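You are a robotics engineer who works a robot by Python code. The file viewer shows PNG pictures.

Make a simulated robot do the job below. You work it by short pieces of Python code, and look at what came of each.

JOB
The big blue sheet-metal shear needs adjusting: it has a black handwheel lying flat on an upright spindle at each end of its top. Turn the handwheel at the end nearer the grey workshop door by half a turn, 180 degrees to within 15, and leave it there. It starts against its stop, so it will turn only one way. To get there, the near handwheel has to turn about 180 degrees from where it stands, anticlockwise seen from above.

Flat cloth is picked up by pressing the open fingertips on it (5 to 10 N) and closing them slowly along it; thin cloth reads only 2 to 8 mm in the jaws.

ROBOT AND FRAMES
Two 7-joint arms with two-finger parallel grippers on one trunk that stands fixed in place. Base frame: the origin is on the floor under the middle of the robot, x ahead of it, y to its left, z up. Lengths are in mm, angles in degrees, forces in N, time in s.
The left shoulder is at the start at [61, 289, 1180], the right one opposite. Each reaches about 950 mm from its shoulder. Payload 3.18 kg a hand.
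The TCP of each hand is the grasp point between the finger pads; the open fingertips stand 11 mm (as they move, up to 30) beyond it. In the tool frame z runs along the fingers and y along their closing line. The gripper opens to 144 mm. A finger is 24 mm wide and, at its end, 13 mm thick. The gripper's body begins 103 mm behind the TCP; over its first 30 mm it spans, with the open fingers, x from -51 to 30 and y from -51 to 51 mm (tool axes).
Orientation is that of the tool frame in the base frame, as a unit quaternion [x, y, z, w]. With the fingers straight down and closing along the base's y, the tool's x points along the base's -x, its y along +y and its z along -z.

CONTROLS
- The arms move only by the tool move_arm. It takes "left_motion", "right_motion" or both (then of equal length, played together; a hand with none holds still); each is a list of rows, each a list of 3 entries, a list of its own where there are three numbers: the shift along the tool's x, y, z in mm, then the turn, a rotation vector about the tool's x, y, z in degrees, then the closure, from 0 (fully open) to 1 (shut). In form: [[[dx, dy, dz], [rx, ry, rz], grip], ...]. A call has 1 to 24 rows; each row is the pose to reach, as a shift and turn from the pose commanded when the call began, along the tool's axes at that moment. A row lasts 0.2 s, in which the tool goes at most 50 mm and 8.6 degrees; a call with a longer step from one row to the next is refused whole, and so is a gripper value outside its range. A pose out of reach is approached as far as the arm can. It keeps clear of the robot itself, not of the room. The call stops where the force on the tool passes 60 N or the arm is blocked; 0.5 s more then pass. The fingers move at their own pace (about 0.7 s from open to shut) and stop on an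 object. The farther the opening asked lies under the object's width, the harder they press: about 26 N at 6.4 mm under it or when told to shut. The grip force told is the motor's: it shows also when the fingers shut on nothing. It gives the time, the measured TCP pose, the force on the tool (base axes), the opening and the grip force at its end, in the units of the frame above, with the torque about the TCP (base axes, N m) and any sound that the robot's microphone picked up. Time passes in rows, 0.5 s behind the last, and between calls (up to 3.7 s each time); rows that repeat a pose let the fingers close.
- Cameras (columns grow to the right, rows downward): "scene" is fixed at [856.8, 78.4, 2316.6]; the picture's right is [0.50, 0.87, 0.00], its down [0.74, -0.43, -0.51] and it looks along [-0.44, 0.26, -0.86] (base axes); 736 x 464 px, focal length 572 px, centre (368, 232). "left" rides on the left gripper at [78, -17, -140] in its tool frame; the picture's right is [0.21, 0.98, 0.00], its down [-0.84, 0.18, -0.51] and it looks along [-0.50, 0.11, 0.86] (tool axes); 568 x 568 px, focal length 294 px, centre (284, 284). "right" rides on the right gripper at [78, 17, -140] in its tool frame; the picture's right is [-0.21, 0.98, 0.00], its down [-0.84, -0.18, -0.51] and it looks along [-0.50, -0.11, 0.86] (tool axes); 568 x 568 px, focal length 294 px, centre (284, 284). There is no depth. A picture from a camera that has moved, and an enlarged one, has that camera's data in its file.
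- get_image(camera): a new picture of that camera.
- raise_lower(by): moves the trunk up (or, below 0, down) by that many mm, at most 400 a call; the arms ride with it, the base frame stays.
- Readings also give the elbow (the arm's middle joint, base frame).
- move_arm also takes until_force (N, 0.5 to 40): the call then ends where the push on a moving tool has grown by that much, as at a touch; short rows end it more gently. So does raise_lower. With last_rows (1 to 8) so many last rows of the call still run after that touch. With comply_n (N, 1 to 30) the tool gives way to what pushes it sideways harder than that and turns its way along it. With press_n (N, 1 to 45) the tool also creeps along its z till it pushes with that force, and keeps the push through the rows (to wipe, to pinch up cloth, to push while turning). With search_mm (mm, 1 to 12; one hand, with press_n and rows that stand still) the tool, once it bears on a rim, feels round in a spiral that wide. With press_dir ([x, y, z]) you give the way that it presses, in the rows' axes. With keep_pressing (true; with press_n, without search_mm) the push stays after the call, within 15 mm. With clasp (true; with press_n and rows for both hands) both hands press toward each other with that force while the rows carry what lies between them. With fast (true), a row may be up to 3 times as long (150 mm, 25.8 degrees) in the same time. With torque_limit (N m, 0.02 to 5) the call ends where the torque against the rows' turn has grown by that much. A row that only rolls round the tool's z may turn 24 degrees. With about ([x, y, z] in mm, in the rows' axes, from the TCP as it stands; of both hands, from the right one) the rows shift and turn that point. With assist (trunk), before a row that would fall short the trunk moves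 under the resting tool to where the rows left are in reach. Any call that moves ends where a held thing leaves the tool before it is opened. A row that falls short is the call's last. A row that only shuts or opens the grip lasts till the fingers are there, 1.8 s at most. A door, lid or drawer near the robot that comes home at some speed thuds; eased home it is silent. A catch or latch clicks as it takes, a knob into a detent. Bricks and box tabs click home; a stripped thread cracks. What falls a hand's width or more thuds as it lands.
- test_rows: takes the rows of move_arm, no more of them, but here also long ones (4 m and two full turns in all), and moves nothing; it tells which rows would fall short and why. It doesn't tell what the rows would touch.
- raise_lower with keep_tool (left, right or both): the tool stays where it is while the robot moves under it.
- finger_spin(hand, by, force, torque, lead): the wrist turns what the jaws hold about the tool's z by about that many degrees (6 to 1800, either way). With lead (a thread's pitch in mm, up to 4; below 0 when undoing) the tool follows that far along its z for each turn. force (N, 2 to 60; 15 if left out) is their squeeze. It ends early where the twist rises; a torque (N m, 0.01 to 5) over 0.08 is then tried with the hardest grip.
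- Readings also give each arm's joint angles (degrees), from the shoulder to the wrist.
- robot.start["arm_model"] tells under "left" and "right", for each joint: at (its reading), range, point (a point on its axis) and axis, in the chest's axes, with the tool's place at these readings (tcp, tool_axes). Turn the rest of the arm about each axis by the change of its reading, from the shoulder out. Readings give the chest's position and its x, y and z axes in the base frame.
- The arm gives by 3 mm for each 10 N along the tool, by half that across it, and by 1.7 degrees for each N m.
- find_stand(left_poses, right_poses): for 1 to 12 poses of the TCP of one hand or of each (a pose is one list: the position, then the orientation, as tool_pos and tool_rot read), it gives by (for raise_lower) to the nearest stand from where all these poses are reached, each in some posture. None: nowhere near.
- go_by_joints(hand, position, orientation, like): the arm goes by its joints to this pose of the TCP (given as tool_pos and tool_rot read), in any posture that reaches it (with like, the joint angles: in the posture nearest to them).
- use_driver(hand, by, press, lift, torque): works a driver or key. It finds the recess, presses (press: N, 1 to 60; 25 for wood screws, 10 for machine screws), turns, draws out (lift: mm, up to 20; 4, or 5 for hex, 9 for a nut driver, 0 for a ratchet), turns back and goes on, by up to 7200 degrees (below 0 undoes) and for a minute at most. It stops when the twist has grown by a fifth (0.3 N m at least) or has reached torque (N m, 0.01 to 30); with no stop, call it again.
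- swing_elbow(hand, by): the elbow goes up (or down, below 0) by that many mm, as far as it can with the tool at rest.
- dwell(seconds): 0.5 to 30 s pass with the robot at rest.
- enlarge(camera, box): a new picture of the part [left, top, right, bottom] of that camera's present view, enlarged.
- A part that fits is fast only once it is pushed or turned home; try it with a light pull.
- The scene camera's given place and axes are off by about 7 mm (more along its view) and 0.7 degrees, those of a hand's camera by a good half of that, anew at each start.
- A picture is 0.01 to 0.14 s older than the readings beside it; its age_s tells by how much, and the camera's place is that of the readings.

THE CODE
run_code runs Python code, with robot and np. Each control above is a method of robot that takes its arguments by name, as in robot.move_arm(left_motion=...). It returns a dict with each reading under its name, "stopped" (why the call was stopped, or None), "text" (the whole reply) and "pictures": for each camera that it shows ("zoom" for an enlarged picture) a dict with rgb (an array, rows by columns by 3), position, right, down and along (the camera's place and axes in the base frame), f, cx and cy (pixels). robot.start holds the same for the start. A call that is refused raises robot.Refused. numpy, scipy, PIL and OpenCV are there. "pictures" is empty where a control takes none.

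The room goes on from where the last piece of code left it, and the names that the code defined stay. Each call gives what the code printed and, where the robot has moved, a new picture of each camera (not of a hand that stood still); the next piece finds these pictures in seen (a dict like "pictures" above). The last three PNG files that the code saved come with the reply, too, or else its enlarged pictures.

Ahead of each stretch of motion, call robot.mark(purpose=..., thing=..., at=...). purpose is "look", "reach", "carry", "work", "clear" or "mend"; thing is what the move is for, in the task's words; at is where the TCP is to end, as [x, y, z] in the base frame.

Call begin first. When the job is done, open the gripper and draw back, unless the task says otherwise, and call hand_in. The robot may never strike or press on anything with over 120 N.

Request:
begin()

```text
The code runs in /workdir/runs/start0.
clock: 0.0
left_tool_pos: [67.6, 603.6, 1312.4]
left_tool_rot: [0.0, 1.0, 0.001, 0.0]
left_force: [0.7, 0.0, -0.9]
left_moment: [0.03, -0.01, -0.01]
left_opening: 144.2
left_finger_force: 0.1
left_joint angles: [141.2, 8.2, 47.1, 100.6, -11.8, 129.9, -2.1]
left_elbow: [281.0, 362.6, 1460.1]
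right_tool_pos: [440.9, -190.0, 1312.0]
right_tool_rot: [0.001, 1.0, 0.0, 0.001]
right_force: [0.5, 0.2, -0.1]
right_moment: [-0.02, -0.01, 0.03]
right_opening: 143.5
right_finger_force: 0.0
right_joint angles: [147.2, 30.6, -103.5, 87.8, -95.1, 136.2, -172.5]
right_elbow: [258.8, -449.7, 1442.0]
trunk travel left (down, up): [-261.0, 109.0]
chest position: [40.5, -0.6, 1180.3]
chest axes: [[0.9987, 0.0, -0.0502], [0.0, 1.0, 0.0], [0.0502, 0.0, 0.9987]]
at 0 s; pictures: scene, right, left
```

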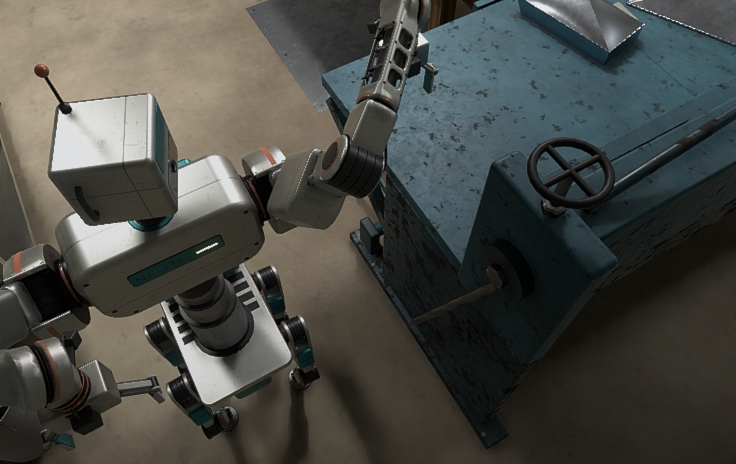

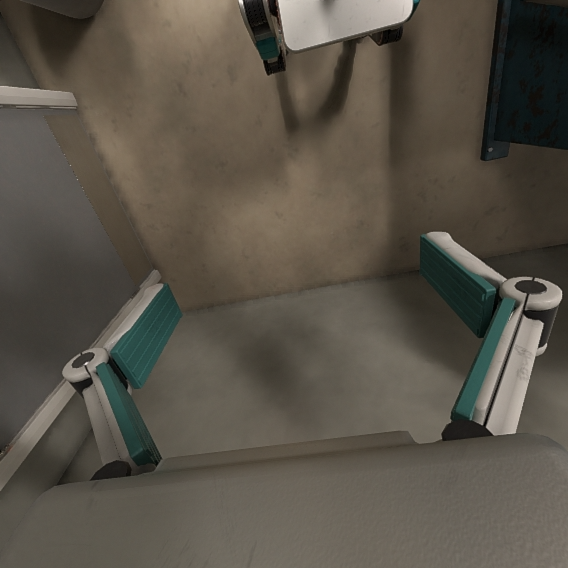

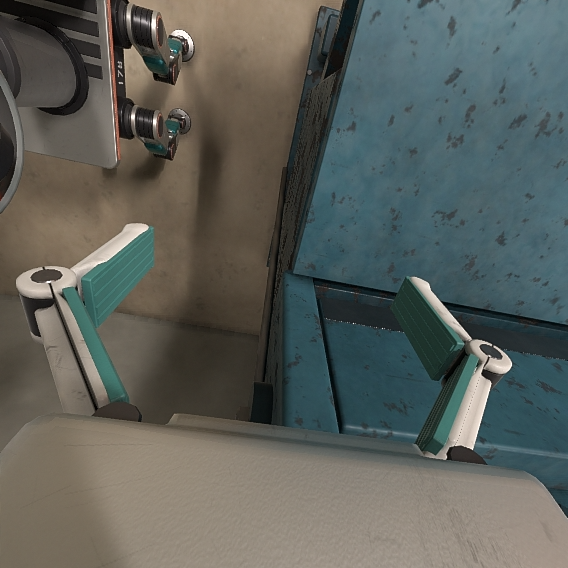

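```python
import json
print(robot.start.keys())
print(json.dumps(robot.start["arm_model"], default=lambda x: np.array(x).tolist()))
for k,v in robot.start['pictures'].items(): print(k,{a:b for a,b in v.items() if a!='rgb'})
z=robot.enlarge(camera='scene',box=[505,115,635,235])
zs=z['pictures']['zoom']
print({a:b for a,b in zs.items() if a!='rgb'}, zs['rgb'].shape)
```

```text
dict_keys(['stopped', 'text', 'clock', 'left_tool_pos', 'left_tool_rot', 'left_force', 'left_moment', 'left_opening', 'left_finger_force', 'left_joint angles', 'left_elbow', 'right_tool_pos', 'right_tool_rot', 'right_force', 'right_moment', 'right_opening', 'right_finger_force', 'right_joint angles', 'right_elbow', 'trunk travel left (down, up)', 'chest position', 'chest axes', 'pictures', 'arm_model'])
{"left": {"at": [141.23, 8.22, 47.14, 100.64, -11.79, 129.88, -2.05], "range": [[-66.0, 170.0], [-23.0, 147.0], [-147.0, 147.0], [2.0, 144.0], [-164.0, 164.0], [-164.0, 164.0], [-172.0, 172.0]], "point": [[20.0, 215.6, 0.0], [20.0, 288.6, 0.0], [87.7, 304.2, 84.3], [227.0, 363.3, 291.6], [167.3, 445.7, 338.4], [7.3, 602.6, 383.2], [10.1, 602.6, 328.2]], "axis": [[0.0, -1.0, 0.0], [-0.7797, 0.0, 0.6262], [-0.6198, -0.143, -0.7717], [-0.5106, -0.6733, 0.5348], [0.7002, -0.6866, -0.1959], [0.0058, -0.8655, 0.5009], [-0.0502, -0.0003, 0.9987]], "slides": [false, false, false, false, false, false, false], "tcp": [19.9, 602.7, 132.5], "tool_axes": [[-0.9987, 0.0001, -0.0502], [0.0001, 1.0, 0.0003], [0.0502, 0.0003, -0.9987]]}, "right": {"at": [147.24, 30.61, -103.54, 87.75, -95.11, 136.21, -172.46], "range": [[-66.0, 170.0], [-23.0, 147.0], [-147.0, 147.0], [2.0, 144.0], [-164.0, 164.0], [-164.0, 164.0], [-172.0, 172.0]], "point": [[20.0, -215.6, 0.0], [20.0, -288.6, 0.0], [70.9, -344.2, 79.0], [204.1, -447.8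, 272.5], [269.9, -377.0, 328.9], [380.2, -190.5, 401.6], [383.0, -190.4, 346.6]], "axis": [[0.0, -1.0, 0.0], [0.841, 0.0, -0.5411], [0.4657, -0.5093, 0.7237], [-0.7531, 0.2015, 0.6263], [0.4827, 0.8161, 0.3179], [-0.0861, 0.8598, -0.5033], [0.0508, 0.0022, -0.9987]], "slides": [false, false, false, false, false, false, false], "tcp": [393.0, -190.0, 150.9], "tool_axes": [[-0.9987, 0.0025, -0.0508], [0.0024, 1.0, 0.0023], [0.0508, 0.0022, -0.9987]]}}
scene {'position': array([ 856.8,   78.4, 2316.6]), 'right': array([0.4999, 0.8661, 0.    ]), 'down': array([ 0.7438, -0.4293, -0.5123]), 'along': array([-0.4437,  0.2561, -0.8588]), 'f': 571.9, 'cx': 368.0, 'cy': 232.0, 'age_s': 0.016}
right {'position': array([ 362.4, -172.6, 1452.8]), 'right': array([0.2119, 0.9773, 0.0028]), 'down': array([ 0.8417, -0.184 ,  0.5075]), 'along': array([ 0.4965, -0.1053, -0.8616]), 'f': 293.8, 'cx': 284.0, 'cy': 284.0, 'age_s': 0.044}
left {'position': array([ -13. ,  585.7, 1451. ]), 'right': array([-2.089e-01,  9.779e-01,  1.000e-04]), 'down': array([0.8429, 0.18  , 0.5072]), 'along': array([ 0.496 ,  0.1061, -0.8619]), 'f': 293.8, 'cx': 284.0, 'cy': 284.0, 'age_s': 0.047}
{'position': array([ 856.8,   78.4, 2316.6]), 'right': array([0.4999, 0.8661, 0.    ]), 'down': array([ 0.7438, -0.4293, -0.5123]), 'along': array([-0.4437,  0.2561, -0.8588]), 'f': 2211.5, 'cx': -413.1, 'cy': 452.4, 'age_s': 0.016} (464, 736, 3)
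at 0 s; pictures: 002_zoom.png
```

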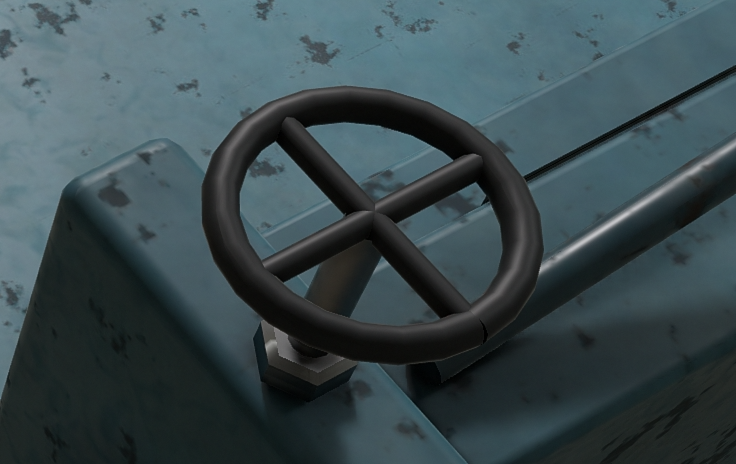

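```python
from PIL import Image
def ray(p,u,v):
    d=np.array(p['along'])+np.array(p['right'])*(u-p['cx'])/p['f']+np.array(p['down'])*(v-p['cy'])/p['f']
    return np.array(p['position'],float), d/np.linalg.norm(d)
def tri(*rs):
    A=np.zeros((3,3));b=np.zeros(3)
    for o,d in rs:
        M=np.eye(3)-np.outer(d,d);A+=M;b+=M@o
    x=np.linalg.solve(A,b)
    return x,[np.linalg.norm(np.cross(x-o,d)) for o,d in rs]
def onplane(r,ax,val):
    o,d=r;return o+d*(val-o[ax])/d[ax]
def proj(p,X):
    X=np.asarray(X,float)-p['position']
    z=X@p['along']
    return np.stack([p['cx']+p['f']*(X@p['right'])/z,p['cy']+p['f']*(X@p['down'])/z],-1)
P0=robot.start['pictures']
def gam(a,g=0.6): return (255*(a/255.)**g).astype(np.uint8)
z1=robot.enlarge(camera='scene',box=[400,120,660,330])['pictures']['zoom']
z2=robot.enlarge(camera='left',box=[220,230,420,430])['pictures']['zoom']
Image.fromarray(gam(z1['rgb'])).save('a.png');Image.fromarray(gam(z2['rgb'])).save('b.png')
Image.fromarray(gam(P0['scene']['rgb'])).resize((1472,928),Image.LANCZOS).save('c.png')
```

```text
at 0 s; pictures: a.png, b.png, c.png
```

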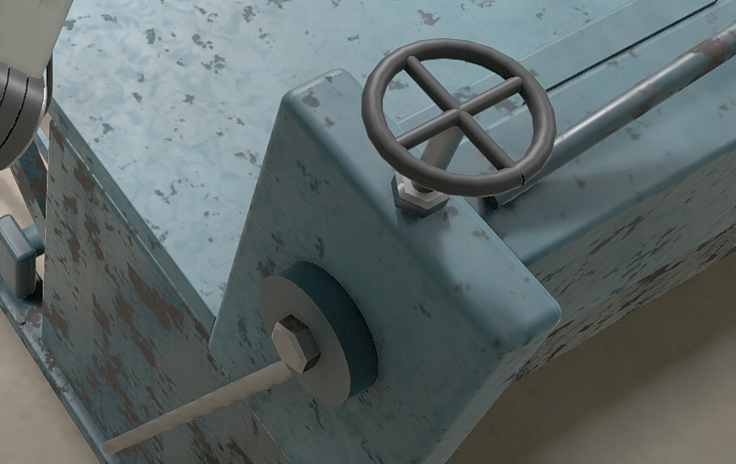

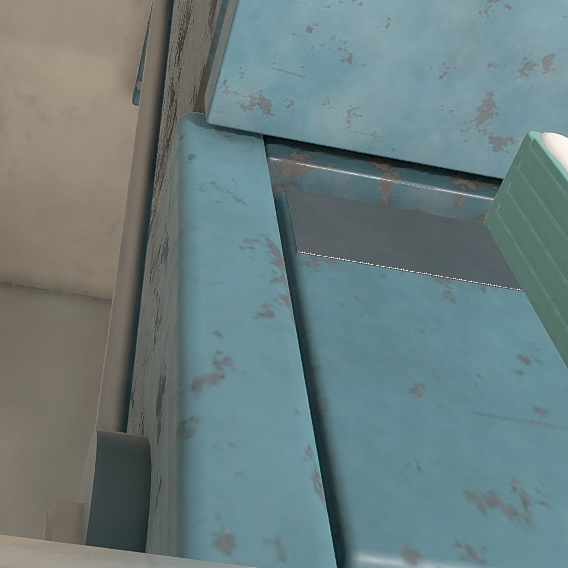

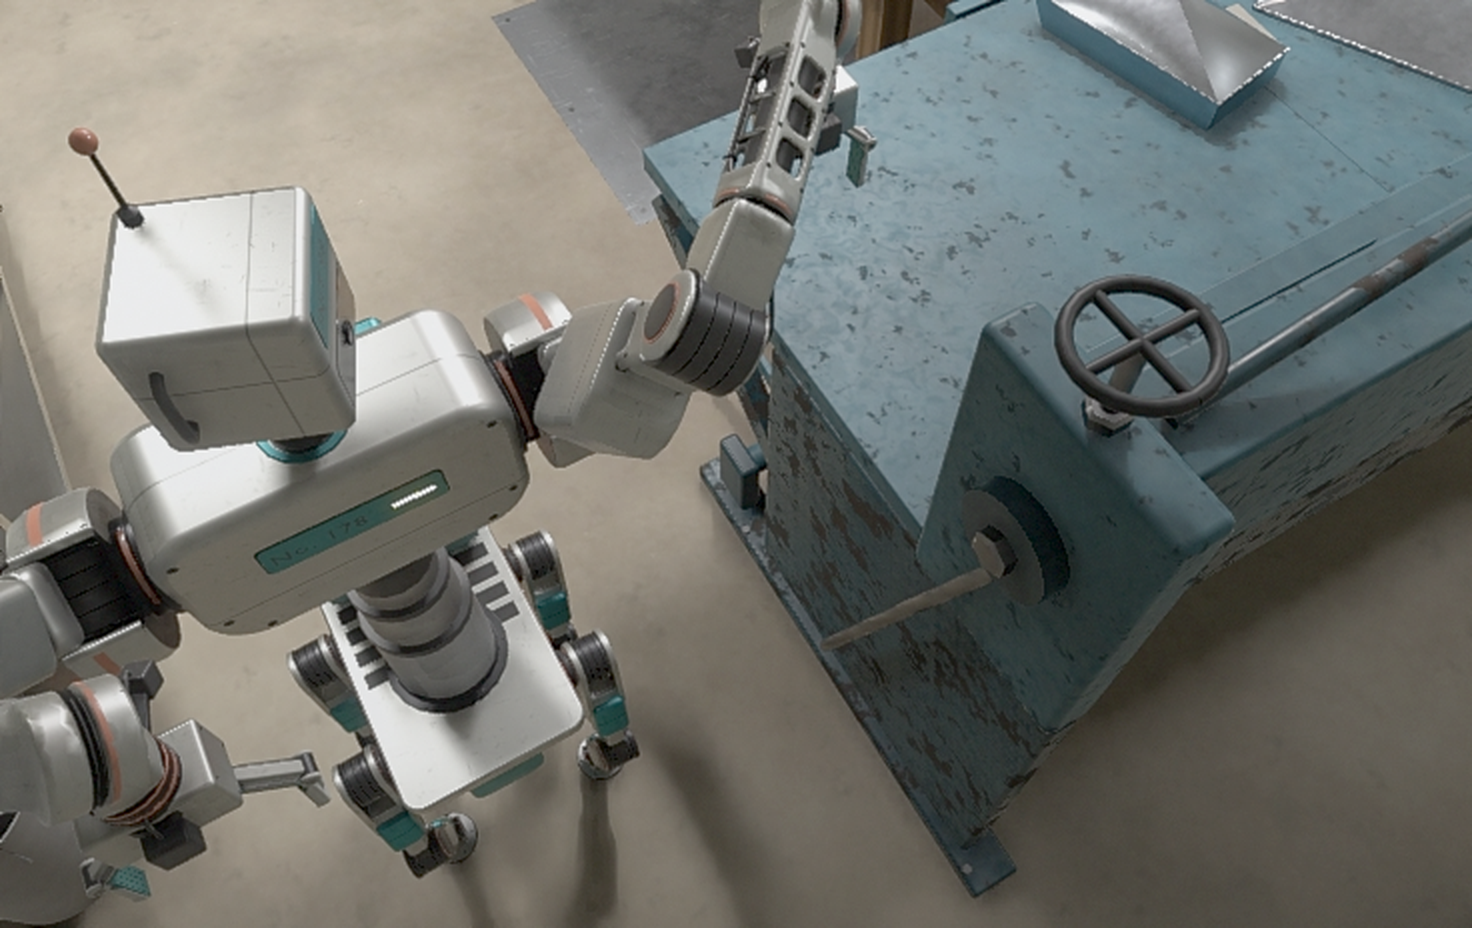

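```python
print('table/housing',tri(ray(z1,217,318),ray(z2,207,122)))
print('rail bolt',tri(ray(P0['scene'],483.5,434.5),ray(P0['right'],491,150)))
print('lever end',tri(ray(z1,108,447),ray(P0['left'],284,168)))
print('hub nut',tri(ray(z1,283,320),ray(z2,65,503)))
for y in (560,580,600,620):
    print(y,'housing top corners',onplane(ray(z1,284,98),1,y).round(),onplane(ray(z1,500,358),1,y).round())
for zz in (1100,1150,1200,1250,1300,1350,1400,1450,1500,1550):
    print(zz,'wheel',onplane(ray(zs,373,220),2,zz).round(),'nut',onplane(ray(zs,303,365),2,zz).round(),'corners',onplane(ray(z1,284,98),2,zz).round(),onplane(ray(z1,345,70),2,zz).round())
```

```text
table/housing (array([316.89025103, 690.58568143, 828.43059294]), [np.float64(14.445338864909239), np.float64(14.445338864909715)])
rail bolt (array([689.85251777, 676.09500018,  72.54059386]), [np.float64(5.851866513802816), np.float64(5.851866513802967)])
lever end (array([192.42768839, 644.44690724, 171.64797207]), [np.float64(18.677100539685416), np.float64(18.67710053968551)])
hub nut (array([ 457.66428453,  626.04752622, 1112.50461608]), [np.float64(18.30808192270564), np.float64(18.308081922705796)])
560 housing top corners [ 445.  560. 1539.] [ 696.  560. 1532.]
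580 housing top corners [ 427.  580. 1507.] [ 690.  580. 1499.]
600 housing top corners [ 410.  600. 1475.] [ 683.  600. 1466.]
620 housing top corners [ 393.  620. 1443.] [ 676.  620. 1434.]
1100 wheel [ 337.  999. 1100.] nut [ 405.  881. 1100.] corners [ 212.  832. 1100.] [ 214.  923. 1100.]
1150 wheel [ 358.  961. 1150.] nut [ 424.  848. 1150.] corners [ 238.  801. 1150.] [ 240.  888. 1150.]
1200 wheel [ 379.  923. 1200.] nut [ 442.  815. 1200.] corners [ 265.  770. 1200.] [ 267.  853. 1200.]
1250 wheel [ 401.  885. 1250.] nut [ 461.  782. 1250.] corners [ 291.  739. 1250.] [ 293.  818. 1250.]
1300 wheel [ 422.  848. 1300.] nut [ 479.  749. 1300.] corners [ 318.  708. 1300.] [ 320.  784. 1300.]
1350 wheel [ 444.  810. 1350.] nut [ 498.  716. 1350.] corners [ 344.  677. 1350.] [ 346.  749. 1350.]
1400 wheel [ 465.  772. 1400.] nut [ 517.  683. 1400.] corners [ 371.  646. 1400.] [ 373.  714. 1400.]
1450 wheel [ 486.  734. 1450.] nut [ 535.  650. 1450.] corners [ 397.  615. 1450.] [ 399.  680. 1450.]
1500 wheel [ 508.  696. 1500.] nut [ 554.  617. 1500.] corners [ 424.  584. 1500.] [ 425.  645. 1500.]
1550 wheel [ 529.  658. 1550.] nut [ 572.  584. 1550.] corners [ 450.  553. 1550.] [ 452.  610. 1550.]
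at 0 s; pictures: none, as the robot has not moved
```

```python
import cv2
from scipy.spatial.transform import Rotation as R
z3=robot.enlarge(camera='scene',box=[370,90,570,270])['pictures']['zoom']
z4=robot.enlarge(camera='left',box=[270,20,568,318])['pictures']['zoom']
def warp(p,zz,xr,yr,res=1.0):
    xs=np.arange(xr[0],xr[1],res);ys=np.arange(yr[0],yr[1],res)
    X,Y=np.meshgrid(xs,ys,indexing='ij')
    uv=proj(p,np.stack([X,Y,np.full_like(X,zz)],-1)).astype(np.float32)
    return cv2.remap(p['rgb'],uv[...,0]-.5,uv[...,1]-.5,cv2.INTER_LINEAR)
a=warp(z3,840,(-150,400),(620,1150));b=warp(z4,840,(-150,400),(620,1150))
Image.fromarray(gam(np.hstack([a,b]))).save('a.png')
for x in (300,317,335): print(onplane(ray(z2,178,300),0,x),onplane(ray(z2,180,540),0,x),onplane(ray(z2,335,560),0,x))
for c in ([465,772,1400],[486,734,1450],[508,696,1500]):
    print(robot.find_stand(left_poses=[c+[0,1,0,0]])['text'])
```

```text
[ 300.          650.36839403 1076.01423036] [ 300.          651.82579334 1229.77970988] [ 300.          720.2735134  1229.42951182]
[ 317.          653.88073492 1055.64759111] [ 317.          655.4172901  1217.76455036] [ 317.          727.58261796 1217.39533195]
[ 335.          657.5996841  1034.08291426] [ 335.          659.22005138 1205.04261674] [ 335.          735.32166985 1204.65325915]
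by: None
by: None
by: None
at 0 s; pictures: scene, a.png
```

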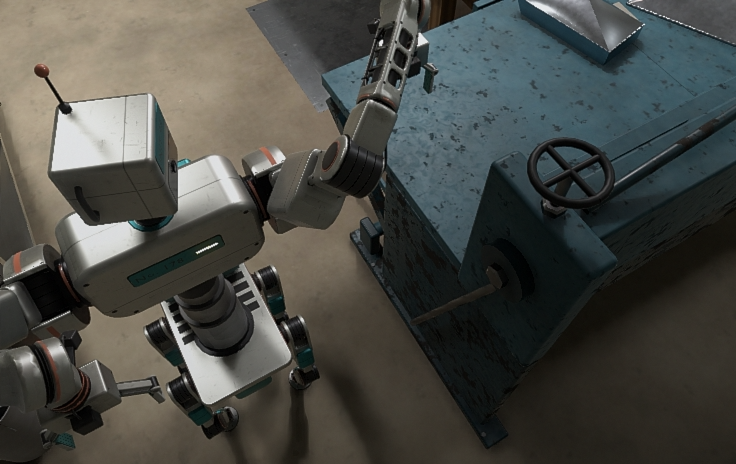

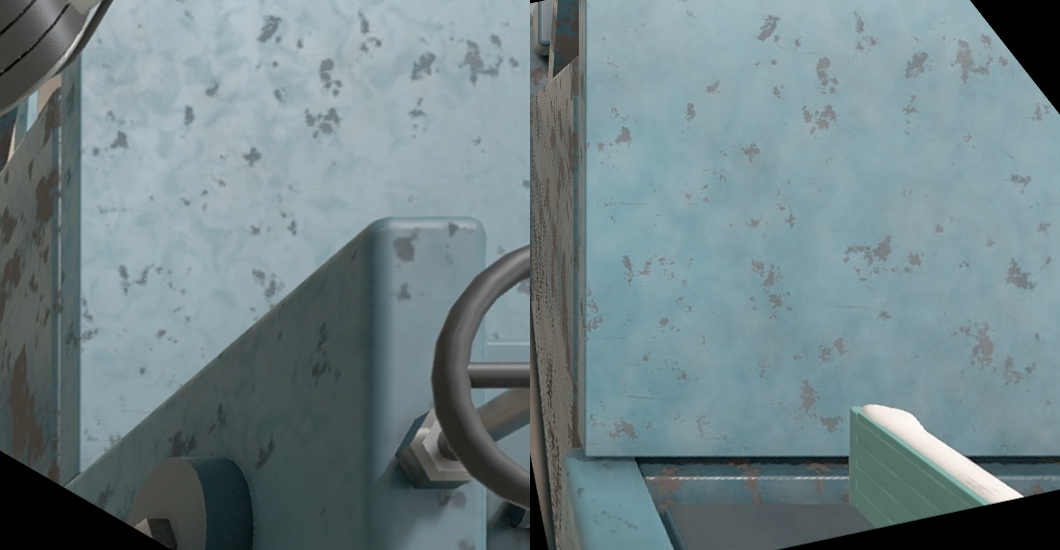

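```python
from scipy.optimize import least_squares
AM=robot.start['arm_model']['left']
q_at=np.array(AM['at']);rng=np.array(AM['range']);PT=np.array(AM['point']);AX=np.array(AM['axis']);AX/=np.linalg.norm(AX,axis=1)[:,None]
T0=np.array(AM['tcp']);R0=np.array(AM['tool_axes']).T
def rot(a,th):
    K=np.array([[0,-a[2],a[1]],[a[2],0,-a[0]],[-a[1],a[0],0]]);return np.eye(3)+np.sin(th)*K+(1-np.cos(th))*K@K
chestP=np.array(robot.start['chest position']);chestR=np.array(robot.start['chest axes']).T
def fk(q,cp,cR=None,full=False):
    cR=chestR if cR is None else cR
    M=cR.copy();t=cp.copy();pts=[];axs=[]
    for i in range(7):
        pts.append(M@PT[i]+t);axs.append(M@AX[i])
        Ri=rot(AX[i],np.radians(q[i]-q_at[i]))
        t=t+M@(PT[i]-Ri@PT[i]);M=M@Ri
    if full: return M@T0+t,M@R0,np.array(pts),np.array(axs)
    return M@T0+t,M@R0
p,Rm,pts,axs=fk(q_at,chestP,full=True);print(p,Rm.round(3),pts.round())
def ik(p,Rm,q0,cp,margin=4,it=60):
    q=np.array(q0,float)
    for k in range(it):
        pp,RR,pts,axs=fk(q,cp,full=True)
        e=np.r_[(p-pp)/300,R.from_matrix(Rm@RR.T).as_rotvec()]
        if np.linalg.norm(e)<3e-4:break
        J=np.vstack([np.cross(axs,pp-pts).T/300,axs.T])
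        w=np.ones(7)
        for _ in range(3):
            Jw=J*w
            dq=w*(Jw.T@np.linalg.solve(Jw@Jw.T+1e-3*np.eye(6),e))
            dq=np.degrees(dq);m=np.abs(dq).max()
            if m>15:dq*=15/m
            bad=((q+dq<rng[:,0]+margin)|(q+dq>rng[:,1]-margin))&(w>0)
            if not bad.any():break
            w[bad]=0
        q=np.clip(q+dq,rng[:,0]+margin,rng[:,1]-margin)
    return q,np.linalg.norm(p-pp),np.degrees(np.linalg.norm(e[3:]))
# bundle adjustment of the scene camera against the left one
ms=[((118,142),(622,135)),((475,62),(963,60)),((326,70),(823,69)),((268,28),(768,27)),((188,116),(689,111)),((251,156),(751,152)),((124,274),(627,264)),((423,66),(916,65)),((293,229),(790,220)),((212,89),(713,88))]
obs=[]
for s,l in ms:
    obs.append((proj(P0['scene'],[-150+s[1],620+s[0],840]),proj(P0['left'],[-150+l[1],620+l[0]-530,840])))
def adj(p,v):
    Rr=R.from_rotvec(np.radians(v[3:])).as_matrix();q=dict(p)
    q['position']=p['position']+v[:3]
    for k in('right','down','along'):q[k]=Rr@p[k]
    return q
def res(v):
    S=adj(P0['scene'],v[:6]);L=adj(P0['left'],v[6:12]);r=list(v[:6]/[7,7,9,.6,.6,.6])+list(v[6:12]/[4,4,4,.4,.4,.4])
    for s,l in obs: r+=list((onplane(ray(S,*s),2,v[12])-onplane(ray(L,*l),2,v[12]))[:2]/1.5)
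    r.append(tri(ray(S,483.5,434.5),ray(P0['right'],491,150))[1][0]/6)
    return r
s=least_squares(res,np.r_[np.zeros(12),820]);print(s.x.round(2),s.cost)
vS=s.x[:6];vL=s.x[6:12]
xf=onplane(ray(adj(z2,vL),207,122),2,s.x[12]);print(xf)
ya=onplane(ray(adj(z2,vL),178,540),0,xf[0])[1];yb=onplane(ray(adj(z2,vL),335,560),0,xf[0])[1];print(ya,yb)
print(onplane(ray(adj(zs,vS),373,220),1,(ya+yb)/2),onplane(ray(adj(zs,vS),303,365),1,(ya+yb)/2),onplane(ray(adj(z1,vS),284,98),1,ya))
```

```text
[  67.02563  602.1     1311.62877] [[-1.  0.  0.]
 [ 0.  1.  0.]
 [ 0.  0. -1.]] [[  60.  215. 1179.]
 [  60.  288. 1179.]
 [ 132.  304. 1260.]
 [ 282.  363. 1460.]
 [ 225.  445. 1510.]
 [  67.  602. 1563.]
 [  67.  602. 1508.]]
[-7.3000e-01 -3.0600e+00 -6.4300e+00 -5.5000e-01 -5.0000e-02  1.3000e-01
 -3.4000e-01  1.5100e+00  1.4500e+00  3.0000e-01 -9.0000e-02  1.8000e-01
  8.1902e+02] 7.00683385744484
[317.20071654 684.3752778  819.02419275]
658.3615565183676 731.6245844650783
[ 500.14378879  694.99307049 1473.24030047] [ 501.33569483  694.99307049 1349.92313678] [ 347.53435454  658.36155652 1346.39809201]
at 0 s; pictures: none, as the robot has not moved
```

```python
def rotv(a,th):
    return R.from_rotvec(np.outer(th,a)).as_matrix()
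def sp1(a,u,v):
    up=u-np.outer(u@a,a);vp=v-np.outer(v@a,a)
    return np.arctan2(np.cross(up,vp)@a,(up*vp).sum(1))
def dec3(a1,a2,a3,M):
    v=M@a3;n=len(M);c=a1@a2
    al=(c*(a2@a3)-v@a1)/(c*c-1);be=(c*(v@a1)-a2@a3)/(c*c-1)
    cr=np.cross(a1,a2);g2=(1-al**2-be**2-2*al*be*c)/(cr@cr)
    g=np.sqrt(np.where(g2>=0,g2,np.nan));out=[]
    for sg in(1,-1):
        zv=np.outer(al,a1)+np.outer(be,a2)+np.outer(sg*np.nan_to_num(g),cr)
        t2=sp1(a2,np.tile(a3,(n,1)),zv);t1=sp1(a1,zv,v)
        M3=rotv(a2,-t2)@rotv(a1,-t1)@M
        w=np.cross(a3,a2);t3=sp1(a3,np.tile(w,(n,1)),M3@w)
        out.append(np.degrees(np.stack([t1,t2,t3],1))+0*g[:,None])
    return out
q4s=np.linspace(2,144,600);W4=np.array([rot(AX[3],np.radians(a-q_at[3]))@(PT[5]-PT[3])+PT[3]-PT[1] for a in q4s]);L4=np.linalg.norm(W4,axis=1)
i0=L4.argmax();print(q4s[i0],L4.max(),L4[0],L4[-1])
PS=np.radians(np.arange(0,360,4.))
def aik(p,Rm,cp,cR=None):
    cR=chestR if cR is None else cR
    M=cR.T@Rm@R0.T;pl=cR.T@(p-cp)
    w=pl+M@(PT[5]-T0)-PT[1];L=np.linalg.norm(w)
    if L>L4.max() or L<L4[-1]:return None,L
    q4=np.interp(-L,-L4[i0:],q4s[i0:]);R4=rot(AX[3],np.radians(q4-q_at[3]))
    w0=R4@(PT[5]-PT[3])+PT[3]-PT[1];w0/=np.linalg.norm(w0);wn=w/L
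    def fr(a,b):
        b=b-a*(a@b);b/=np.linalg.norm(b);return np.stack([a,b,np.cross(a,b)],1)
    Ma=rotv(wn,PS)@(fr(wn,np.array([0,0,-1.]))@fr(w0,PT[3]-PT[1]).T)   # psi 0: elbow down
    sh=dec3(*AX[:3],Ma);wr=dec3(*AX[4:],R4.T@Ma.transpose(0,2,1)@M)
    Q=np.array([np.hstack([a,np.full((len(PS),1),q4-q_at[3]),b])+q_at for a in sh for b in wr])
    return (Q+180)%360-180,L
def marg(Q):
    return np.nan_to_num(np.minimum(Q-rng[:,0],rng[:,1]-Q).min(-1),nan=-99)
Q,L=aik(p,Rm,chestP);d=np.nan_to_num(np.abs(Q-q_at).max(-1),nan=999);ii=np.unravel_index(d.argmin(),d.shape);print(ii,Q[ii].round(1),L)
C=np.array([500,695,1473.]);RW=68;cpU=chestP+[0,0,105]
def gpose(phi,e,g,sg,C=None,r=None,back=0):
    C=globals()['C'] if C is None else C;r=RW if r is None else r
    f=np.radians(phi);u=np.array([np.cos(f),np.sin(f),0]);Z=np.array([0,0,1.]);e=np.radians(e)
    zt=-u*np.cos(e)-Z*np.sin(e);yt=sg*(Z*np.cos(e)-u*np.sin(e));xt=np.cross(yt,zt)
    Rm=rot(yt*sg,np.radians(g))@np.stack([xt,yt,zt],1)
    return C+r*u-back*Rm[:,2],Rm
phis=np.arange(40,410,10)
for e in(0,20,40,60,90):
  for g in(-60,-30,0,30,60):
    for sg in(1,-1):
        srow=''
        for ph in phis:
            Q,L=aik(*gpose(ph,e,g,sg),cpU)
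            srow+=' ' if Q is None else ('.' if marg(Q).max()<3 else str(min(9,int(marg(Q).max()//5))))
        print(f'{e:3d}{g:4d}{sg:3d} |{srow}|')
```

```text
10.297161936560935 702.8461762128647 701.039129221169 277.07952972357623
(np.int64(1), np.int64(59)) [142.1   7.5  48.  100.6 -11.7 128.7  -0.3] 495.5407813256529
  0 -60  1 |              2999975433345689886    |
  0 -60 -1 |              2754775433345689886    |
  0 -30  1 |            699986432224578877       |
  0 -30 -1 |            664686432224578877       |
  0   0  1 |          899975322234688775         |
  0   0 -1 |          756975322234688775         |
  0  30  1 |       499986432223568776            |
  0  30 -1 |       467986432223568776            |
  0  60  1 |     899976433334688765              |
  0  60 -1 |     689976433334688765              |
 20 -60  1 |               899986544446788775    |
 20 -60 -1 |               657986544446788775    |
 20 -30  1 |             99998654445666666       |
 20 -30 -1 |             54798654445666666       |
 20   0  1 |          59998765445666655          |
 20   0 -1 |          54578765445666655          |
 20  30  1 |        99998654445666654            |
 20  30 -1 |        56898654445666654            |
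 20  60  1 |     899986544445777654              |
 20  60 -1 |     679986544445777654              |
 40 -60  1 |               399998765566677776    |
 40 -60 -1 |               358998765566677776    |
 40 -30  1 |             37999987776555555       |
 40 -30 -1 |             33699987656555555       |
 40   0  1 |           7899878765444445          |
 40   0 -1 |           3458877654444445          |
 40  30  1 |        8999987765555544             |
 40  30 -1 |        4568986555555544             |
 40  60  1 |     89999765556776655               |
 40  60 -1 |     68999765556776655               |
 60 -60  1 |                58999977677666777    |
 60 -60 -1 |                58999977677666777    |
 60 -30  1 |               577887766544555       |
 60 -30 -1 |               377887766544555       |
 60   0  1 |           256666654444445           |
 60   0 -1 |           234566654444445           |
 60  30  1 |       3777777654544445              |
 60  30 -1 |       3556677554544445              |
 60  60  1 |    59999987666666554.               |
 60  60 -1 |    57899987666666554.               |
 90 -60  1 |                 .79987888876667774  |
 90 -60 -1 |                 .79999988876667774  |
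 90 -30  1 |                  34566654545566     |
 90 -30 -1 |                  34566655545566     |
 90   0  1 |               0223221.              |
 90   0 -1 |               0222221.              |
 90  30  1 |     366776665555551                 |
 90  30 -1 |     366776665555551                 |
 90  60  1 |   79998998776666554                 |
 90  60 -1 |   79999998776666554                 |
at 0 s; pictures: none, as the robot has not moved
```

```python
def dp(poses,cp):
    Qs=[];Ls=[]
    for p_,R_ in poses:
        Q,L=aik(p_,R_,cp);Ls.append(L)
        if Q is None:return -99,None,max(Ls),None
        Qs.append(Q.reshape(-1,7))
    best=marg(Qs[0]);bk=[]
    for a,b in zip(Qs[:-1],Qs[1:]):
        d=np.nan_to_num(np.abs(b[:,None]-a[None]).max(-1),nan=999)
        sc=np.where(d<25,best[None]-d*1e-3,-99);j=sc.argmax(1);bk.append(j)
        best=np.minimum(sc.max(1),marg(b))
    i=best.argmax();m=best[i];path=[i]
    for j in bk[::-1]:path.append(j[path[-1]])
    path=path[::-1]
    return m,np.array([Q[i] for Q,i in zip(Qs,path)]),max(Ls),[(i%90)*4 for i in path]
out=[]
for e in(0,15,30,60,90):
  for g in(-90,-75,-60,60,75,90):
    if e>30 and abs(g)>75: continue
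    for sg in(1,-1):
        p_,R_=gpose(0,e,g,sg);w=p_-251*R_[:,2]-C;off=np.degrees(np.arctan2(w[1],w[0]))
        bst=None
        for dd in(-10,-5,0,5,10):
            ph0=222.8-90-off+dd
            m,path,Lm,ps=dp([gpose(ph0+a,e,g,sg) for a in np.arange(0,181,10)],cpU)
            if bst is None or m>bst[0]:bst=(m,e,g,sg,ph0,Lm,path,ps)
        out.append(bst)
for b in sorted(out,key=lambda b:-b[0])[:22]:
    print(np.round(b[:6]),b[6][[0,9,18]].round().astype(int).tolist(),b[7][::6])
```

```text
[ 21.   0.  90.   1.  58. 680.] [[88, 62, 17, 40, 127, -127, -98], [64, 23, 30, 123, 11, -108, -72], [94, 7, 37, 40, -93, -142, 22]] [np.int64(344), np.int64(296), np.int64(8), np.int64(320)]
[ 21.  15.  90.   1.  58. 680.] [[88, 62, 17, 40, 127, -127, -113], [64, 23, 30, 123, 11, -108, -87], [94, 7, 37, 40, -93, -142, 7]] [np.int64(344), np.int64(296), np.int64(8), np.int64(320)]
[ 21.  30.  90.   1.  58. 680.] [[88, 62, 17, 40, 127, -127, -128], [64, 23, 30, 123, 11, -108, -102], [94, 7, 37, 40, -93, -142, -8]] [np.int64(344), np.int64(296), np.int64(8), np.int64(320)]
[ 15.   0.  75.   1.  72. 686.] [[92, 64, 14, 35, 131, -130, -98], [60, 29, 27, 126, 20, -116, -62], [94, 9, 30, 35, -79, -149, 27]] [np.int64(344), np.int64(300), np.int64(16), np.int64(328)]
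[  2.   0. -90.   1. 208. 680.] [[-9, 116, -13, 40, -20, 145, -53], [40, 117, -18, 123, 50, -58, 9], [-59, 145, 56, 40, 94, -161, 63]] [np.int64(120), np.int64(100), np.int64(108), np.int64(112)]
[  2.  15. -90.   1. 208. 680.] [[-9, 116, -13, 40, -20, 145, -38], [38, 120, -19, 123, 48, -55, 27], [-59, 145, 56, 40, 94, -161, 78]] [np.int64(120), np.int64(100), np.int64(108), np.int64(112)]
[  2.  30. -90.   1. 208. 680.] [[-9, 116, -13, 40, -20, 145, -23], [40, 117, -18, 123, 50, -58, 39], [-59, 145, 56, 40, 94, -161, 93]] [np.int64(120), np.int64(100), np.int64(104), np.int64(112)]
[  0.  30.  90.  -1.  58. 680.] [[88, 62, 17, 40, 127, -127, 52], [62, 26, 28, 123, 14, -110, 83], [93, 9, 33, 40, -88, -144, 172]] [np.int64(344), np.int64(300), np.int64(12), np.int64(324)]
[ -4.  15.  75.   1.  71. 691.] [[99, 64, 8, 32, 129, -133, -112], [62, 33, 24, 124, 27, -125, -68], [96, 13, 18, 32, -49, -168, 28]] [np.int64(344), np.int64(328), np.int64(16), np.int64(340)]
[ -7.   0. -90.  -1. 208. 680.] [[165, 57, 150, 40, -50, -162, 70], [164, -12, 122, 123, -19, -60, -25], [107, 0, 82, 40, -27, 92, -44]] [np.int64(144), np.int64(188), np.int64(228), np.int64(272)]
[ -7.  15. -90.  -1. 208. 680.] [[165, 57, 150, 40, -50, -162, 85], [164, -12, 122, 123, -19, -60, -10], [107, 0, 82, 40, -27, 92, -29]] [np.int64(144), np.int64(188), np.int64(228), np.int64(272)]
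[ -7.  30. -90.  -1. 208. 680.] [[165, 57, 150, 40, -50, -162, 100], [164, -12, 122, 123, -19, -60, 5], [107, 0, 82, 40, -27, 92, -14]] [np.int64(144), np.int64(188), np.int64(228), np.int64(272)]
[ -9.  15.  90.  -1.  58. 680.] [[142, 44, 110, 40, -13, -137, 34], [154, -17, 113, 123, 1, -39, -55], [111, 0, 93, 40, -70, 137, -79]] [np.int64(204), np.int64(220), np.int64(252), np.int64(260)]
[ -9.   0.  90.  -1.  58. 680.] [[142, 44, 110, 40, -13, -137, 49], [154, -17, 113, 123, 1, -39, -40], [111, 0, 93, 40, -70, 137, -64]] [np.int64(204), np.int64(220), np.int64(252), np.int64(260)]
[-26.   0.  75.  -1.  72. 686.] [[-12, 115, -11, 35, -112, -103, 38], [27, 144, -24, 126, -164, 74, 0], [-56, 173, -37, 35, -147, 175, -85]] [np.int64(120), np.int64(96), np.int64(144), np.int64(208)]
Traceback (most recent call last):
  File "code7", line 30, in <module>
    print(np.round(b[:6]),b[6][[0,9,18]].round().astype(int).tolist(),b[7][::6])
                          ~~~~^^^^^^^^^^
TypeError: 'NoneType' object is not subscriptable
at 0 s; pictures: none, as the robot has not moved
```

```python
for e in(85,80,75,70):
  for g0,g1 in((15,-20),(20,-25),(25,-30)):
    for sg in(1,):
        ph0=138
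        ps_=[gpose(ph0+a,e,g0+(g1-g0)*a/180,sg,back=8) for a in np.arange(0,181,10)]
        ps2=[gpose(ph0+a,e,-(g0+(g1-g0)*a/180),sg,back=8) for a in np.arange(0,181,10)]
        m,path,Lm,ps=dp(ps_,cpU)
        print(e,g0,g1,sg,round(m),round(Lm),round(dp(ps2,cpU)[2]),None if path is None else (path[[0,9,18]].round().astype(int).tolist(),list(map(int,ps[::6]))))
print(ps_[0][1].round(2))
for a in (0,90,180):
    Q,L=aik(*gpose(138+a,78,20-45*a/180,1,back=8),cpU)
    print(a,L)
    for k in(30,37,45,52,59,67): print('  ',k*4,[Q[b,k].round().tolist() for b in range(4) if marg(Q[b,k])>-10])
```

```text
85 15 -20 1 21 688 796 ([[142, 21, 80, 34, -65, -137, -145], [149, 11, 104, 42, -87, -141, -45], [139, 6, 96, 39, -91, -121, 35]], [240, 224, 220, 240])
85 20 -25 1 21 677 810 ([[133, 18, 60, 47, -40, -142, -150], [149, 11, 104, 42, -87, -141, -45], [137, 0, 89, 50, -89, -112, 24]], [264, 224, 224, 248])
85 25 -30 1 21 677 823 ([[134, 12, 67, 57, 33, 127, -75], [149, 11, 104, 42, -17, 141, 25], [115, 5, 42, 60, 45, 142, 103]], [256, 232, 240, 300])
80 15 -20 1 25 688 796 ([[144, 23, 81, 34, -62, -138, -143], [144, 5, 89, 52, -79, -136, -57], [135, 6, 87, 36, -83, -125, 36]], [236, 236, 244, 252])
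80 20 -25 1 24 667 810 ([[139, 17, 71, 47, 26, 134, -73], [144, 5, 89, 52, -1, 136, 21], [120, 5, 50, 49, 36, 139, 108]], [248, 240, 248, 292])
80 25 -30 1 23 658 823 ([[136, 13, 68, 57, 34, 129, -75], [144, 5, 89, 52, -1, 136, 21], [115, 3, 43, 58, 43, 138, 105]], [252, 244, 248, 300])
75 15 -20 1 23 687 795 ([[146, 24, 83, 35, -60, -139, -142], [139, 1, 79, 60, -70, -133, -66], [133, 5, 85, 35, -84, -126, 36]], [232, 240, 264, 256])
75 20 -25 1 22 666 809 ([[141, 18, 73, 48, 27, 135, -73], [137, 2, 75, 60, 12, 137, 13], [118, 6, 44, 48, 36, 141, 105]], [244, 248, 264, 300])
75 25 -30 1 22 645 823 ([[138, 14, 70, 57, 34, 130, -74], [137, 2, 75, 60, 12, 137, 13], [112, 5, 38, 57, 43, 141, 101]], [248, 252, 264, 308])
70 15 -20 1 21 689 794 ([[146, 25, 81, 36, -53, -141, -140], [131, 0, 65, 67, -53, -139, -69], [130, 5, 79, 33, -80, -129, 36]], [232, 248, 276, 264])
70 20 -25 1 21 668 808 ([[141, 20, 72, 48, -45, -139, -149], [131, 0, 65, 67, -53, -139, -69], [122, 1, 60, 47, -64, -126, 25]], [244, 252, 276, 284])
70 25 -30 1 21 646 821 ([[140, 15, 72, 58, 35, 131, -74], [131, 0, 65, 67, 21, 139, 5], [111, 4, 35, 57, 42, 140, 100]], [244, 260, 276, 312])
[[ 0.5   0.7   0.51]
 [ 0.77 -0.63  0.11]
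 [ 0.4   0.34 -0.85]]
0 666.5456953614054
   120 [[-2.0, 139.0, -5.0, 47.0, -75.0, 112.0, -18.0]]
   148 [[174.0, 31.0, 151.0, 47.0, -161.0, -104.0, -139.0], [174.0, 31.0, 151.0, 47.0, -46.0, 104.0, -25.0], [-6.0, 149.0, -29.0, 47.0, -161.0, -104.0, -139.0], [-6.0, 149.0, -29.0, 47.0, -46.0, 104.0, -25.0]]
   180 [[165.0, 22.0, 126.0, 47.0, -130.0, -105.0, -152.0], [165.0, 22.0, 126.0, 47.0, -16.0, 105.0, -38.0]]
   208 [[155.0, 17.0, 103.0, 47.0, -101.0, -113.0, -158.0], [155.0, 17.0, 103.0, 47.0, 5.0, 113.0, -52.0]]
   236 [[144.0, 17.0, 80.0, 47.0, -68.0, -127.0, -156.0], [144.0, 17.0, 80.0, 47.0, 22.0, 127.0, -67.0]]
   268 [[132.0, 22.0, 55.0, 47.0, -20.0, -154.0, -139.0], [132.0, 22.0, 55.0, 47.0, 31.0, 154.0, -89.0]]
90 649.913713426644
   120 [[-5.0, 142.0, 8.0, 55.0, -93.0, 128.0, 74.0]]
   148 [[-6.0, 155.0, -17.0, 55.0, -165.0, -116.0, -32.0], [-6.0, 155.0, -17.0, 55.0, -62.0, 116.0, 70.0]]
   180 [[166.0, 13.0, 137.0, 55.0, -139.0, -112.0, -49.0], [166.0, 13.0, 137.0, 55.0, -33.0, 112.0, 57.0]]
   208 [[156.0, 6.0, 113.0, 55.0, -113.0, -118.0, -59.0], [156.0, 6.0, 113.0, 55.0, -12.0, 118.0, 41.0]]
   236 [[144.0, 4.0, 89.0, 55.0, -82.0, -131.0, -62.0], [144.0, 4.0, 89.0, 55.0, 3.0, 131.0, 23.0]]
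   268 [[130.0, 7.0, 62.0, 55.0, -31.0, -162.0, -44.0], [130.0, 7.0, 62.0, 55.0, 3.0, 162.0, -10.0]]
180 664.456763978891
   120 [[157.0, 35.0, -151.0, 48.0, 152.0, -125.0, 76.0], [157.0, 35.0, -151.0, 48.0, -115.0, 125.0, 168.0], [-23.0, 145.0, 29.0, 48.0, 152.0, -125.0, 76.0], [-23.0, 145.0, 29.0, 48.0, -115.0, 125.0, 168.0]]
   148 [[-19.0, 156.0, 1.0, 48.0, 169.0, -110.0, 62.0], [-19.0, 156.0, 1.0, 48.0, -82.0, 110.0, 171.0]]
   180 [[158.0, 12.0, 153.0, 48.0, -166.0, -100.0, 46.0], [158.0, 12.0, 153.0, 48.0, -48.0, 100.0, 164.0]]
   208 [[151.0, 4.0, 128.0, 48.0, -140.0, -99.0, 33.0], [151.0, 4.0, 128.0, 48.0, -20.0, 99.0, 152.0]]
   236 [[141.0, -1.0, 102.0, 48.0, -110.0, -106.0, 25.0], [141.0, -1.0, 102.0, 48.0, 3.0, 106.0, 139.0]]
   268 [[128.0, -0.0, 73.0, 48.0, -74.0, -121.0, 25.0], [128.0, -0.0, 73.0, 48.0, 24.0, 121.0, 122.0]]
at 0 s; pictures: none, as the robot has not moved
```

```python
robot.mark(purpose='reach',thing='near handwheel',at=[68,604,1421])
r=robot.raise_lower(by=109);print(r['text'])
```

```text
clock: 2.0
left_tool_pos: [66.1, 602.5, 1420.6]
left_tool_rot: [0.0, 1.0, 0.001, 0.0]
left_force: [1.4, -0.4, 0.8]
left_moment: [0.0, -0.02, 0.0]
left_opening: 144.2
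left_finger_force: 0.1
left_joint angles: [135.6, 9.6, 45.6, 100.8, -12.1, 133.7, -6.1]
left_elbow: [284.4, 370.0, 1557.3]
right_tool_pos: [438.9, -190.7, 1419.8]
right_tool_rot: [0.006, 1.0, 0.004, 0.002]
right_force: [-0.1, -0.5, 0.2]
right_moment: [0.02, -0.03, 0.02]
right_opening: 143.5
right_finger_force: 0.1
right_joint angles: [148.9, 28.9, -111.6, 86.7, -87.4, 129.6, -172.3]
right_elbow: [233.7, -438.4, 1568.4]
trunk travel left (down, up): [-369.0, 0.0]
chest position: [30.8, -0.2, 1288.3]
chest axes: [[1.0, 0.0, -0.0027], [0.0, 1.0, 0.0], [0.0027, 0.0, 1.0]]
at 2 s; pictures: scene, right, left
```

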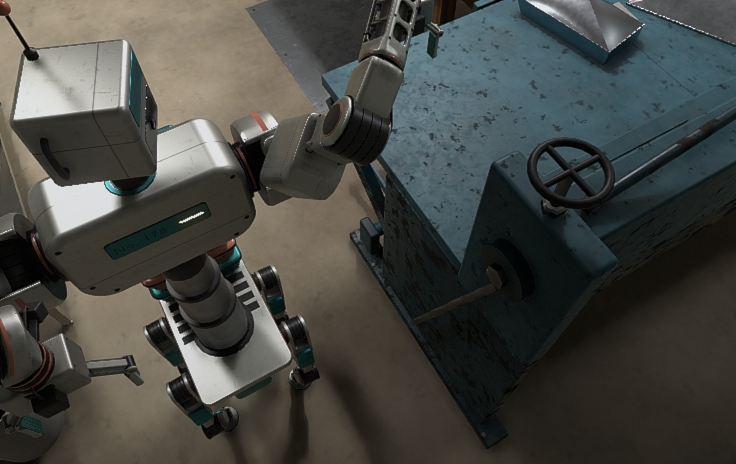

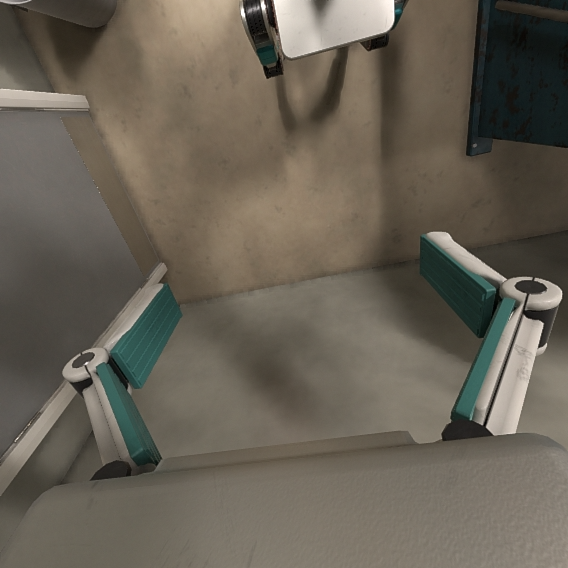

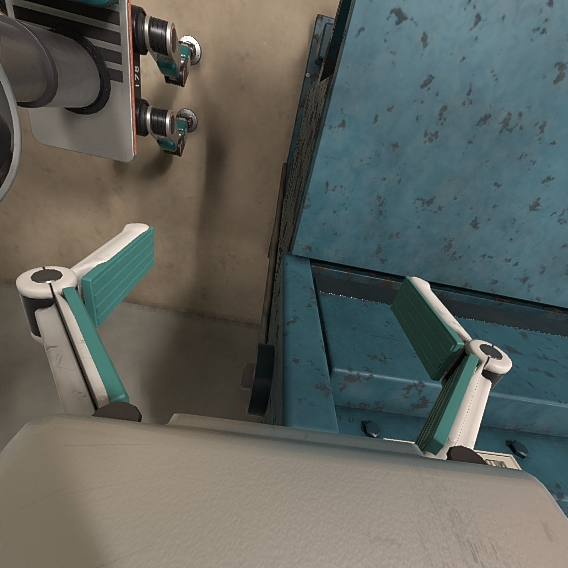

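```python
chestP=np.array(r['chest position']);chestR=np.array(r['chest axes']).T;cpU=chestP
P1=dict(seen)
def cur(r): return np.array(r['left_tool_pos'],float),R.from_quat(r['left_tool_rot']).as_matrix()
def rows(base,poses,grips):
    p0,Rb=base
    grips=np.broadcast_to(grips,(len(poses),))
    return [[(Rb.T@(p-p0)).round(2).tolist(),np.degrees(R.from_matrix(Rb.T@Rm).as_rotvec()).round(3).tolist(),float(g)] for (p,Rm),g in zip(poses,grips)]
def slerp(A,B,t): return A@R.from_rotvec(t*R.from_matrix(A.T@B).as_rotvec()).as_matrix()
def steps(base,poses):
    ps=[base]+list(poses)
    return max(np.linalg.norm(a[0]-b[0]) for a,b in zip(ps,ps[1:])),max(np.degrees(R.from_matrix(a[1].T@b[1]).magnitude()) for a,b in zip(ps,ps[1:]))
def camat(p,Rm):
    return dict(position=p+Rm@[78,-17,-140],right=Rm@[.21,.98,0],down=Rm@[-.84,.18,-.51],along=Rm@[-.5,.11,.86],f=294,cx=284,cy=284)
b=cur(r)
E,G0,G1,PH0=80,20,-24,137
turn=[gpose(PH0+a,E,G0+(G1-G0)*a/180,1,back=8) for a in np.arange(0,181,20)]
pg,Rg=turn[0];pre=pg-Rg[:,2]*75
print(pg,pre,aik(pre,Rg,cpU)[1],[round(aik(*t,cpU)[1]) for t in turn])
ctrl=np.array([230,670,1600.])
N=18
app=[((1-t)**2*b[0]+2*t*(1-t)*ctrl+t*t*pre,slerp(b[1],Rg,t)) for t in np.arange(1,N+1)/N]
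print(steps(b,app))
for p_,R_ in app: print(p_.round(),R_[:,2].round(2),round(aik(p_,R_,cpU)[1]),proj(camat(p_,R_),C).round(),camat(p_,R_)['position'].round())
end=(turn[-1][0]-turn[-1][1][:,2]*100,turn[-1][1])
print(robot.test_rows(left_motion=rows(b,app[1::2]+turn+[end],0.6))['text'])
```

```text
[ 447.44717642  740.26507253 1480.40333263] [ 421.00244016  729.85117298 1549.80957601] 698.9728530695766 [670, 662, 661, 661, 661, 659, 657, 655, 658, 670]
(np.float64(27.571445468439677), np.float64(7.343559185408986))
[  84.  610. 1440.] [ 0.    0.03 -1.  ] 512 [326. 597.] [   4.  599. 1579.]
[ 103.  617. 1458.] [ 0.01  0.06 -1.  ] 527 [362. 563.] [  22.  613. 1597.]
[ 121.  625. 1474.] [ 0.02  0.08 -1.  ] 543 [392. 530.] [  40.  626. 1613.]
[ 140.  632. 1489.] [ 0.03  0.1  -0.99] 557 [416. 498.] [  59.  640. 1628.]
[ 159.  639. 1503.] [ 0.05  0.13 -0.99] 571 [436. 465.] [  79.  654. 1642.]
[ 178.  647. 1515.] [ 0.07  0.15 -0.99] 584 [451. 433.] [ 101.  667. 1654.]
[ 198.  654. 1525.] [ 0.09  0.16 -0.98] 596 [462. 402.] [ 123.  680. 1666.]
[ 217.  661. 1535.] [ 0.11  0.18 -0.98] 608 [468. 372.] [ 146.  693. 1676.]
[ 237.  668. 1543.] [ 0.13  0.19 -0.97] 618 [469. 343.] [ 169.  705. 1684.]
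[ 257.  675. 1549.] [ 0.16  0.2  -0.97] 629 [467. 316.] [ 194.  716. 1692.]
[ 277.  682. 1554.] [ 0.18  0.2  -0.96] 638 [461. 292.] [ 219.  727. 1698.]
[ 297.  689. 1558.] [ 0.21  0.2  -0.96] 648 [451. 272.] [ 245.  737. 1703.]
[ 317.  696. 1560.] [ 0.24  0.2  -0.95] 657 [438. 255.] [ 271.  746. 1706.]
[ 337.  703. 1561.] [ 0.26  0.19 -0.95] 665 [423. 242.] [ 298.  754. 1708.]
[ 358.  710. 1560.] [ 0.29  0.18 -0.94] 674 [407. 235.] [ 325.  762. 1709.]
[ 379.  716. 1558.] [ 0.31  0.17 -0.93] 682 [390. 232.] [ 352.  768. 1708.]
[ 400.  723. 1555.] [ 0.33  0.16 -0.93] 690 [374. 235.] [ 379.  774. 1706.]
[ 421.  730. 1550.] [ 0.35  0.14 -0.93] 699 [360. 243.] [ 406.  779. 1703.]
every row is in reach
at 2 s; pictures: scene
```

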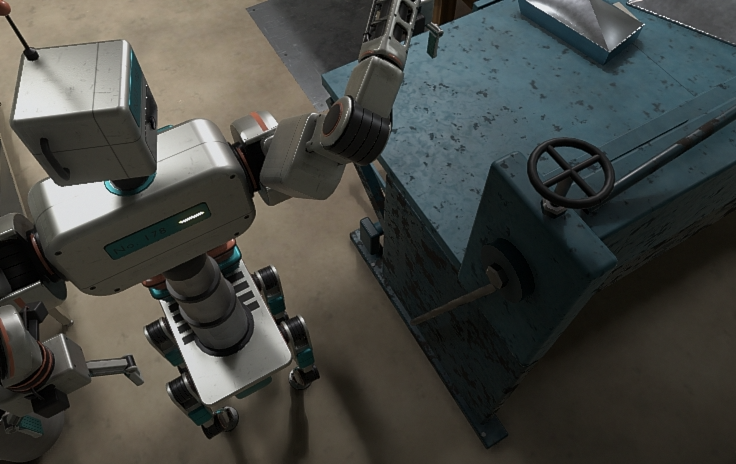

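```python
E,G0,G1,PH0=78,25,-27,137
pg,Rg=gpose(PH0,E,G0,1,back=8);pre=pg-Rg[:,2]*70
print(pre,aik(pre,Rg,cpU)[1])
app=[((1-t)**2*b[0]+2*t*(1-t)*ctrl+t*t*pre,slerp(b[1],Rg,t)) for t in np.arange(1,N+1)/N]
robot.mark(purpose='reach',thing='near handwheel',at=pg.round().tolist())
r=robot.move_arm(left_motion=rows(b,app[:10],np.minimum(0.66,np.arange(1,11)*0.11)));print(r['text'])
cmd=app[9];print(cmd[0],R.from_matrix(cmd[1]).as_quat())
```

```text
[ 417.03718781  727.29118468 1542.14721742] 670.1529916117775
clock: 4.6
left_tool_pos: [255.5, 672.9, 1546.3]
left_tool_rot: [0.577, 0.802, 0.156, 0.007]
left_force: [0.5, 0.2, -0.3]
left_moment: [-0.01, -0.02, -0.02]
left_opening: 49.3
left_finger_force: 0.1
left_joint angles: [140.5, 6.5, 53.9, 68.3, -1.8, 149.2, -51.8]
left_elbow: [265.5, 357.8, 1578.1]
right_tool_pos: [439.2, -190.3, 1420.1]
right_tool_rot: [0.006, 1.0, 0.004, 0.002]
right_force: [-0.9, 0.7, 0.6]
right_moment: [0.01, -0.03, 0.0]
right_opening: 143.5
right_finger_force: 0.1
right_joint angles: [148.9, 28.8, -111.6, 86.5, -87.4, 129.7, -172.3]
right_elbow: [235.0, -438.1, 1565.7]
left joints allow a turn about the tool's z of: [0.0, -240.0]
trunk travel left (down, up): [-369.0, 0.0]
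chest position: [30.7, -0.3, 1288.1]
chest axes: [[1.0, 0.0, -0.0026], [0.0, 1.0, 0.0001], [0.0026, -0.0001, 1.0]]
[ 255.35221846  674.34913107 1546.70716587] [0.57587534 0.80248066 0.15609841 0.00506643]
at 5 s; pictures: scene, left
```

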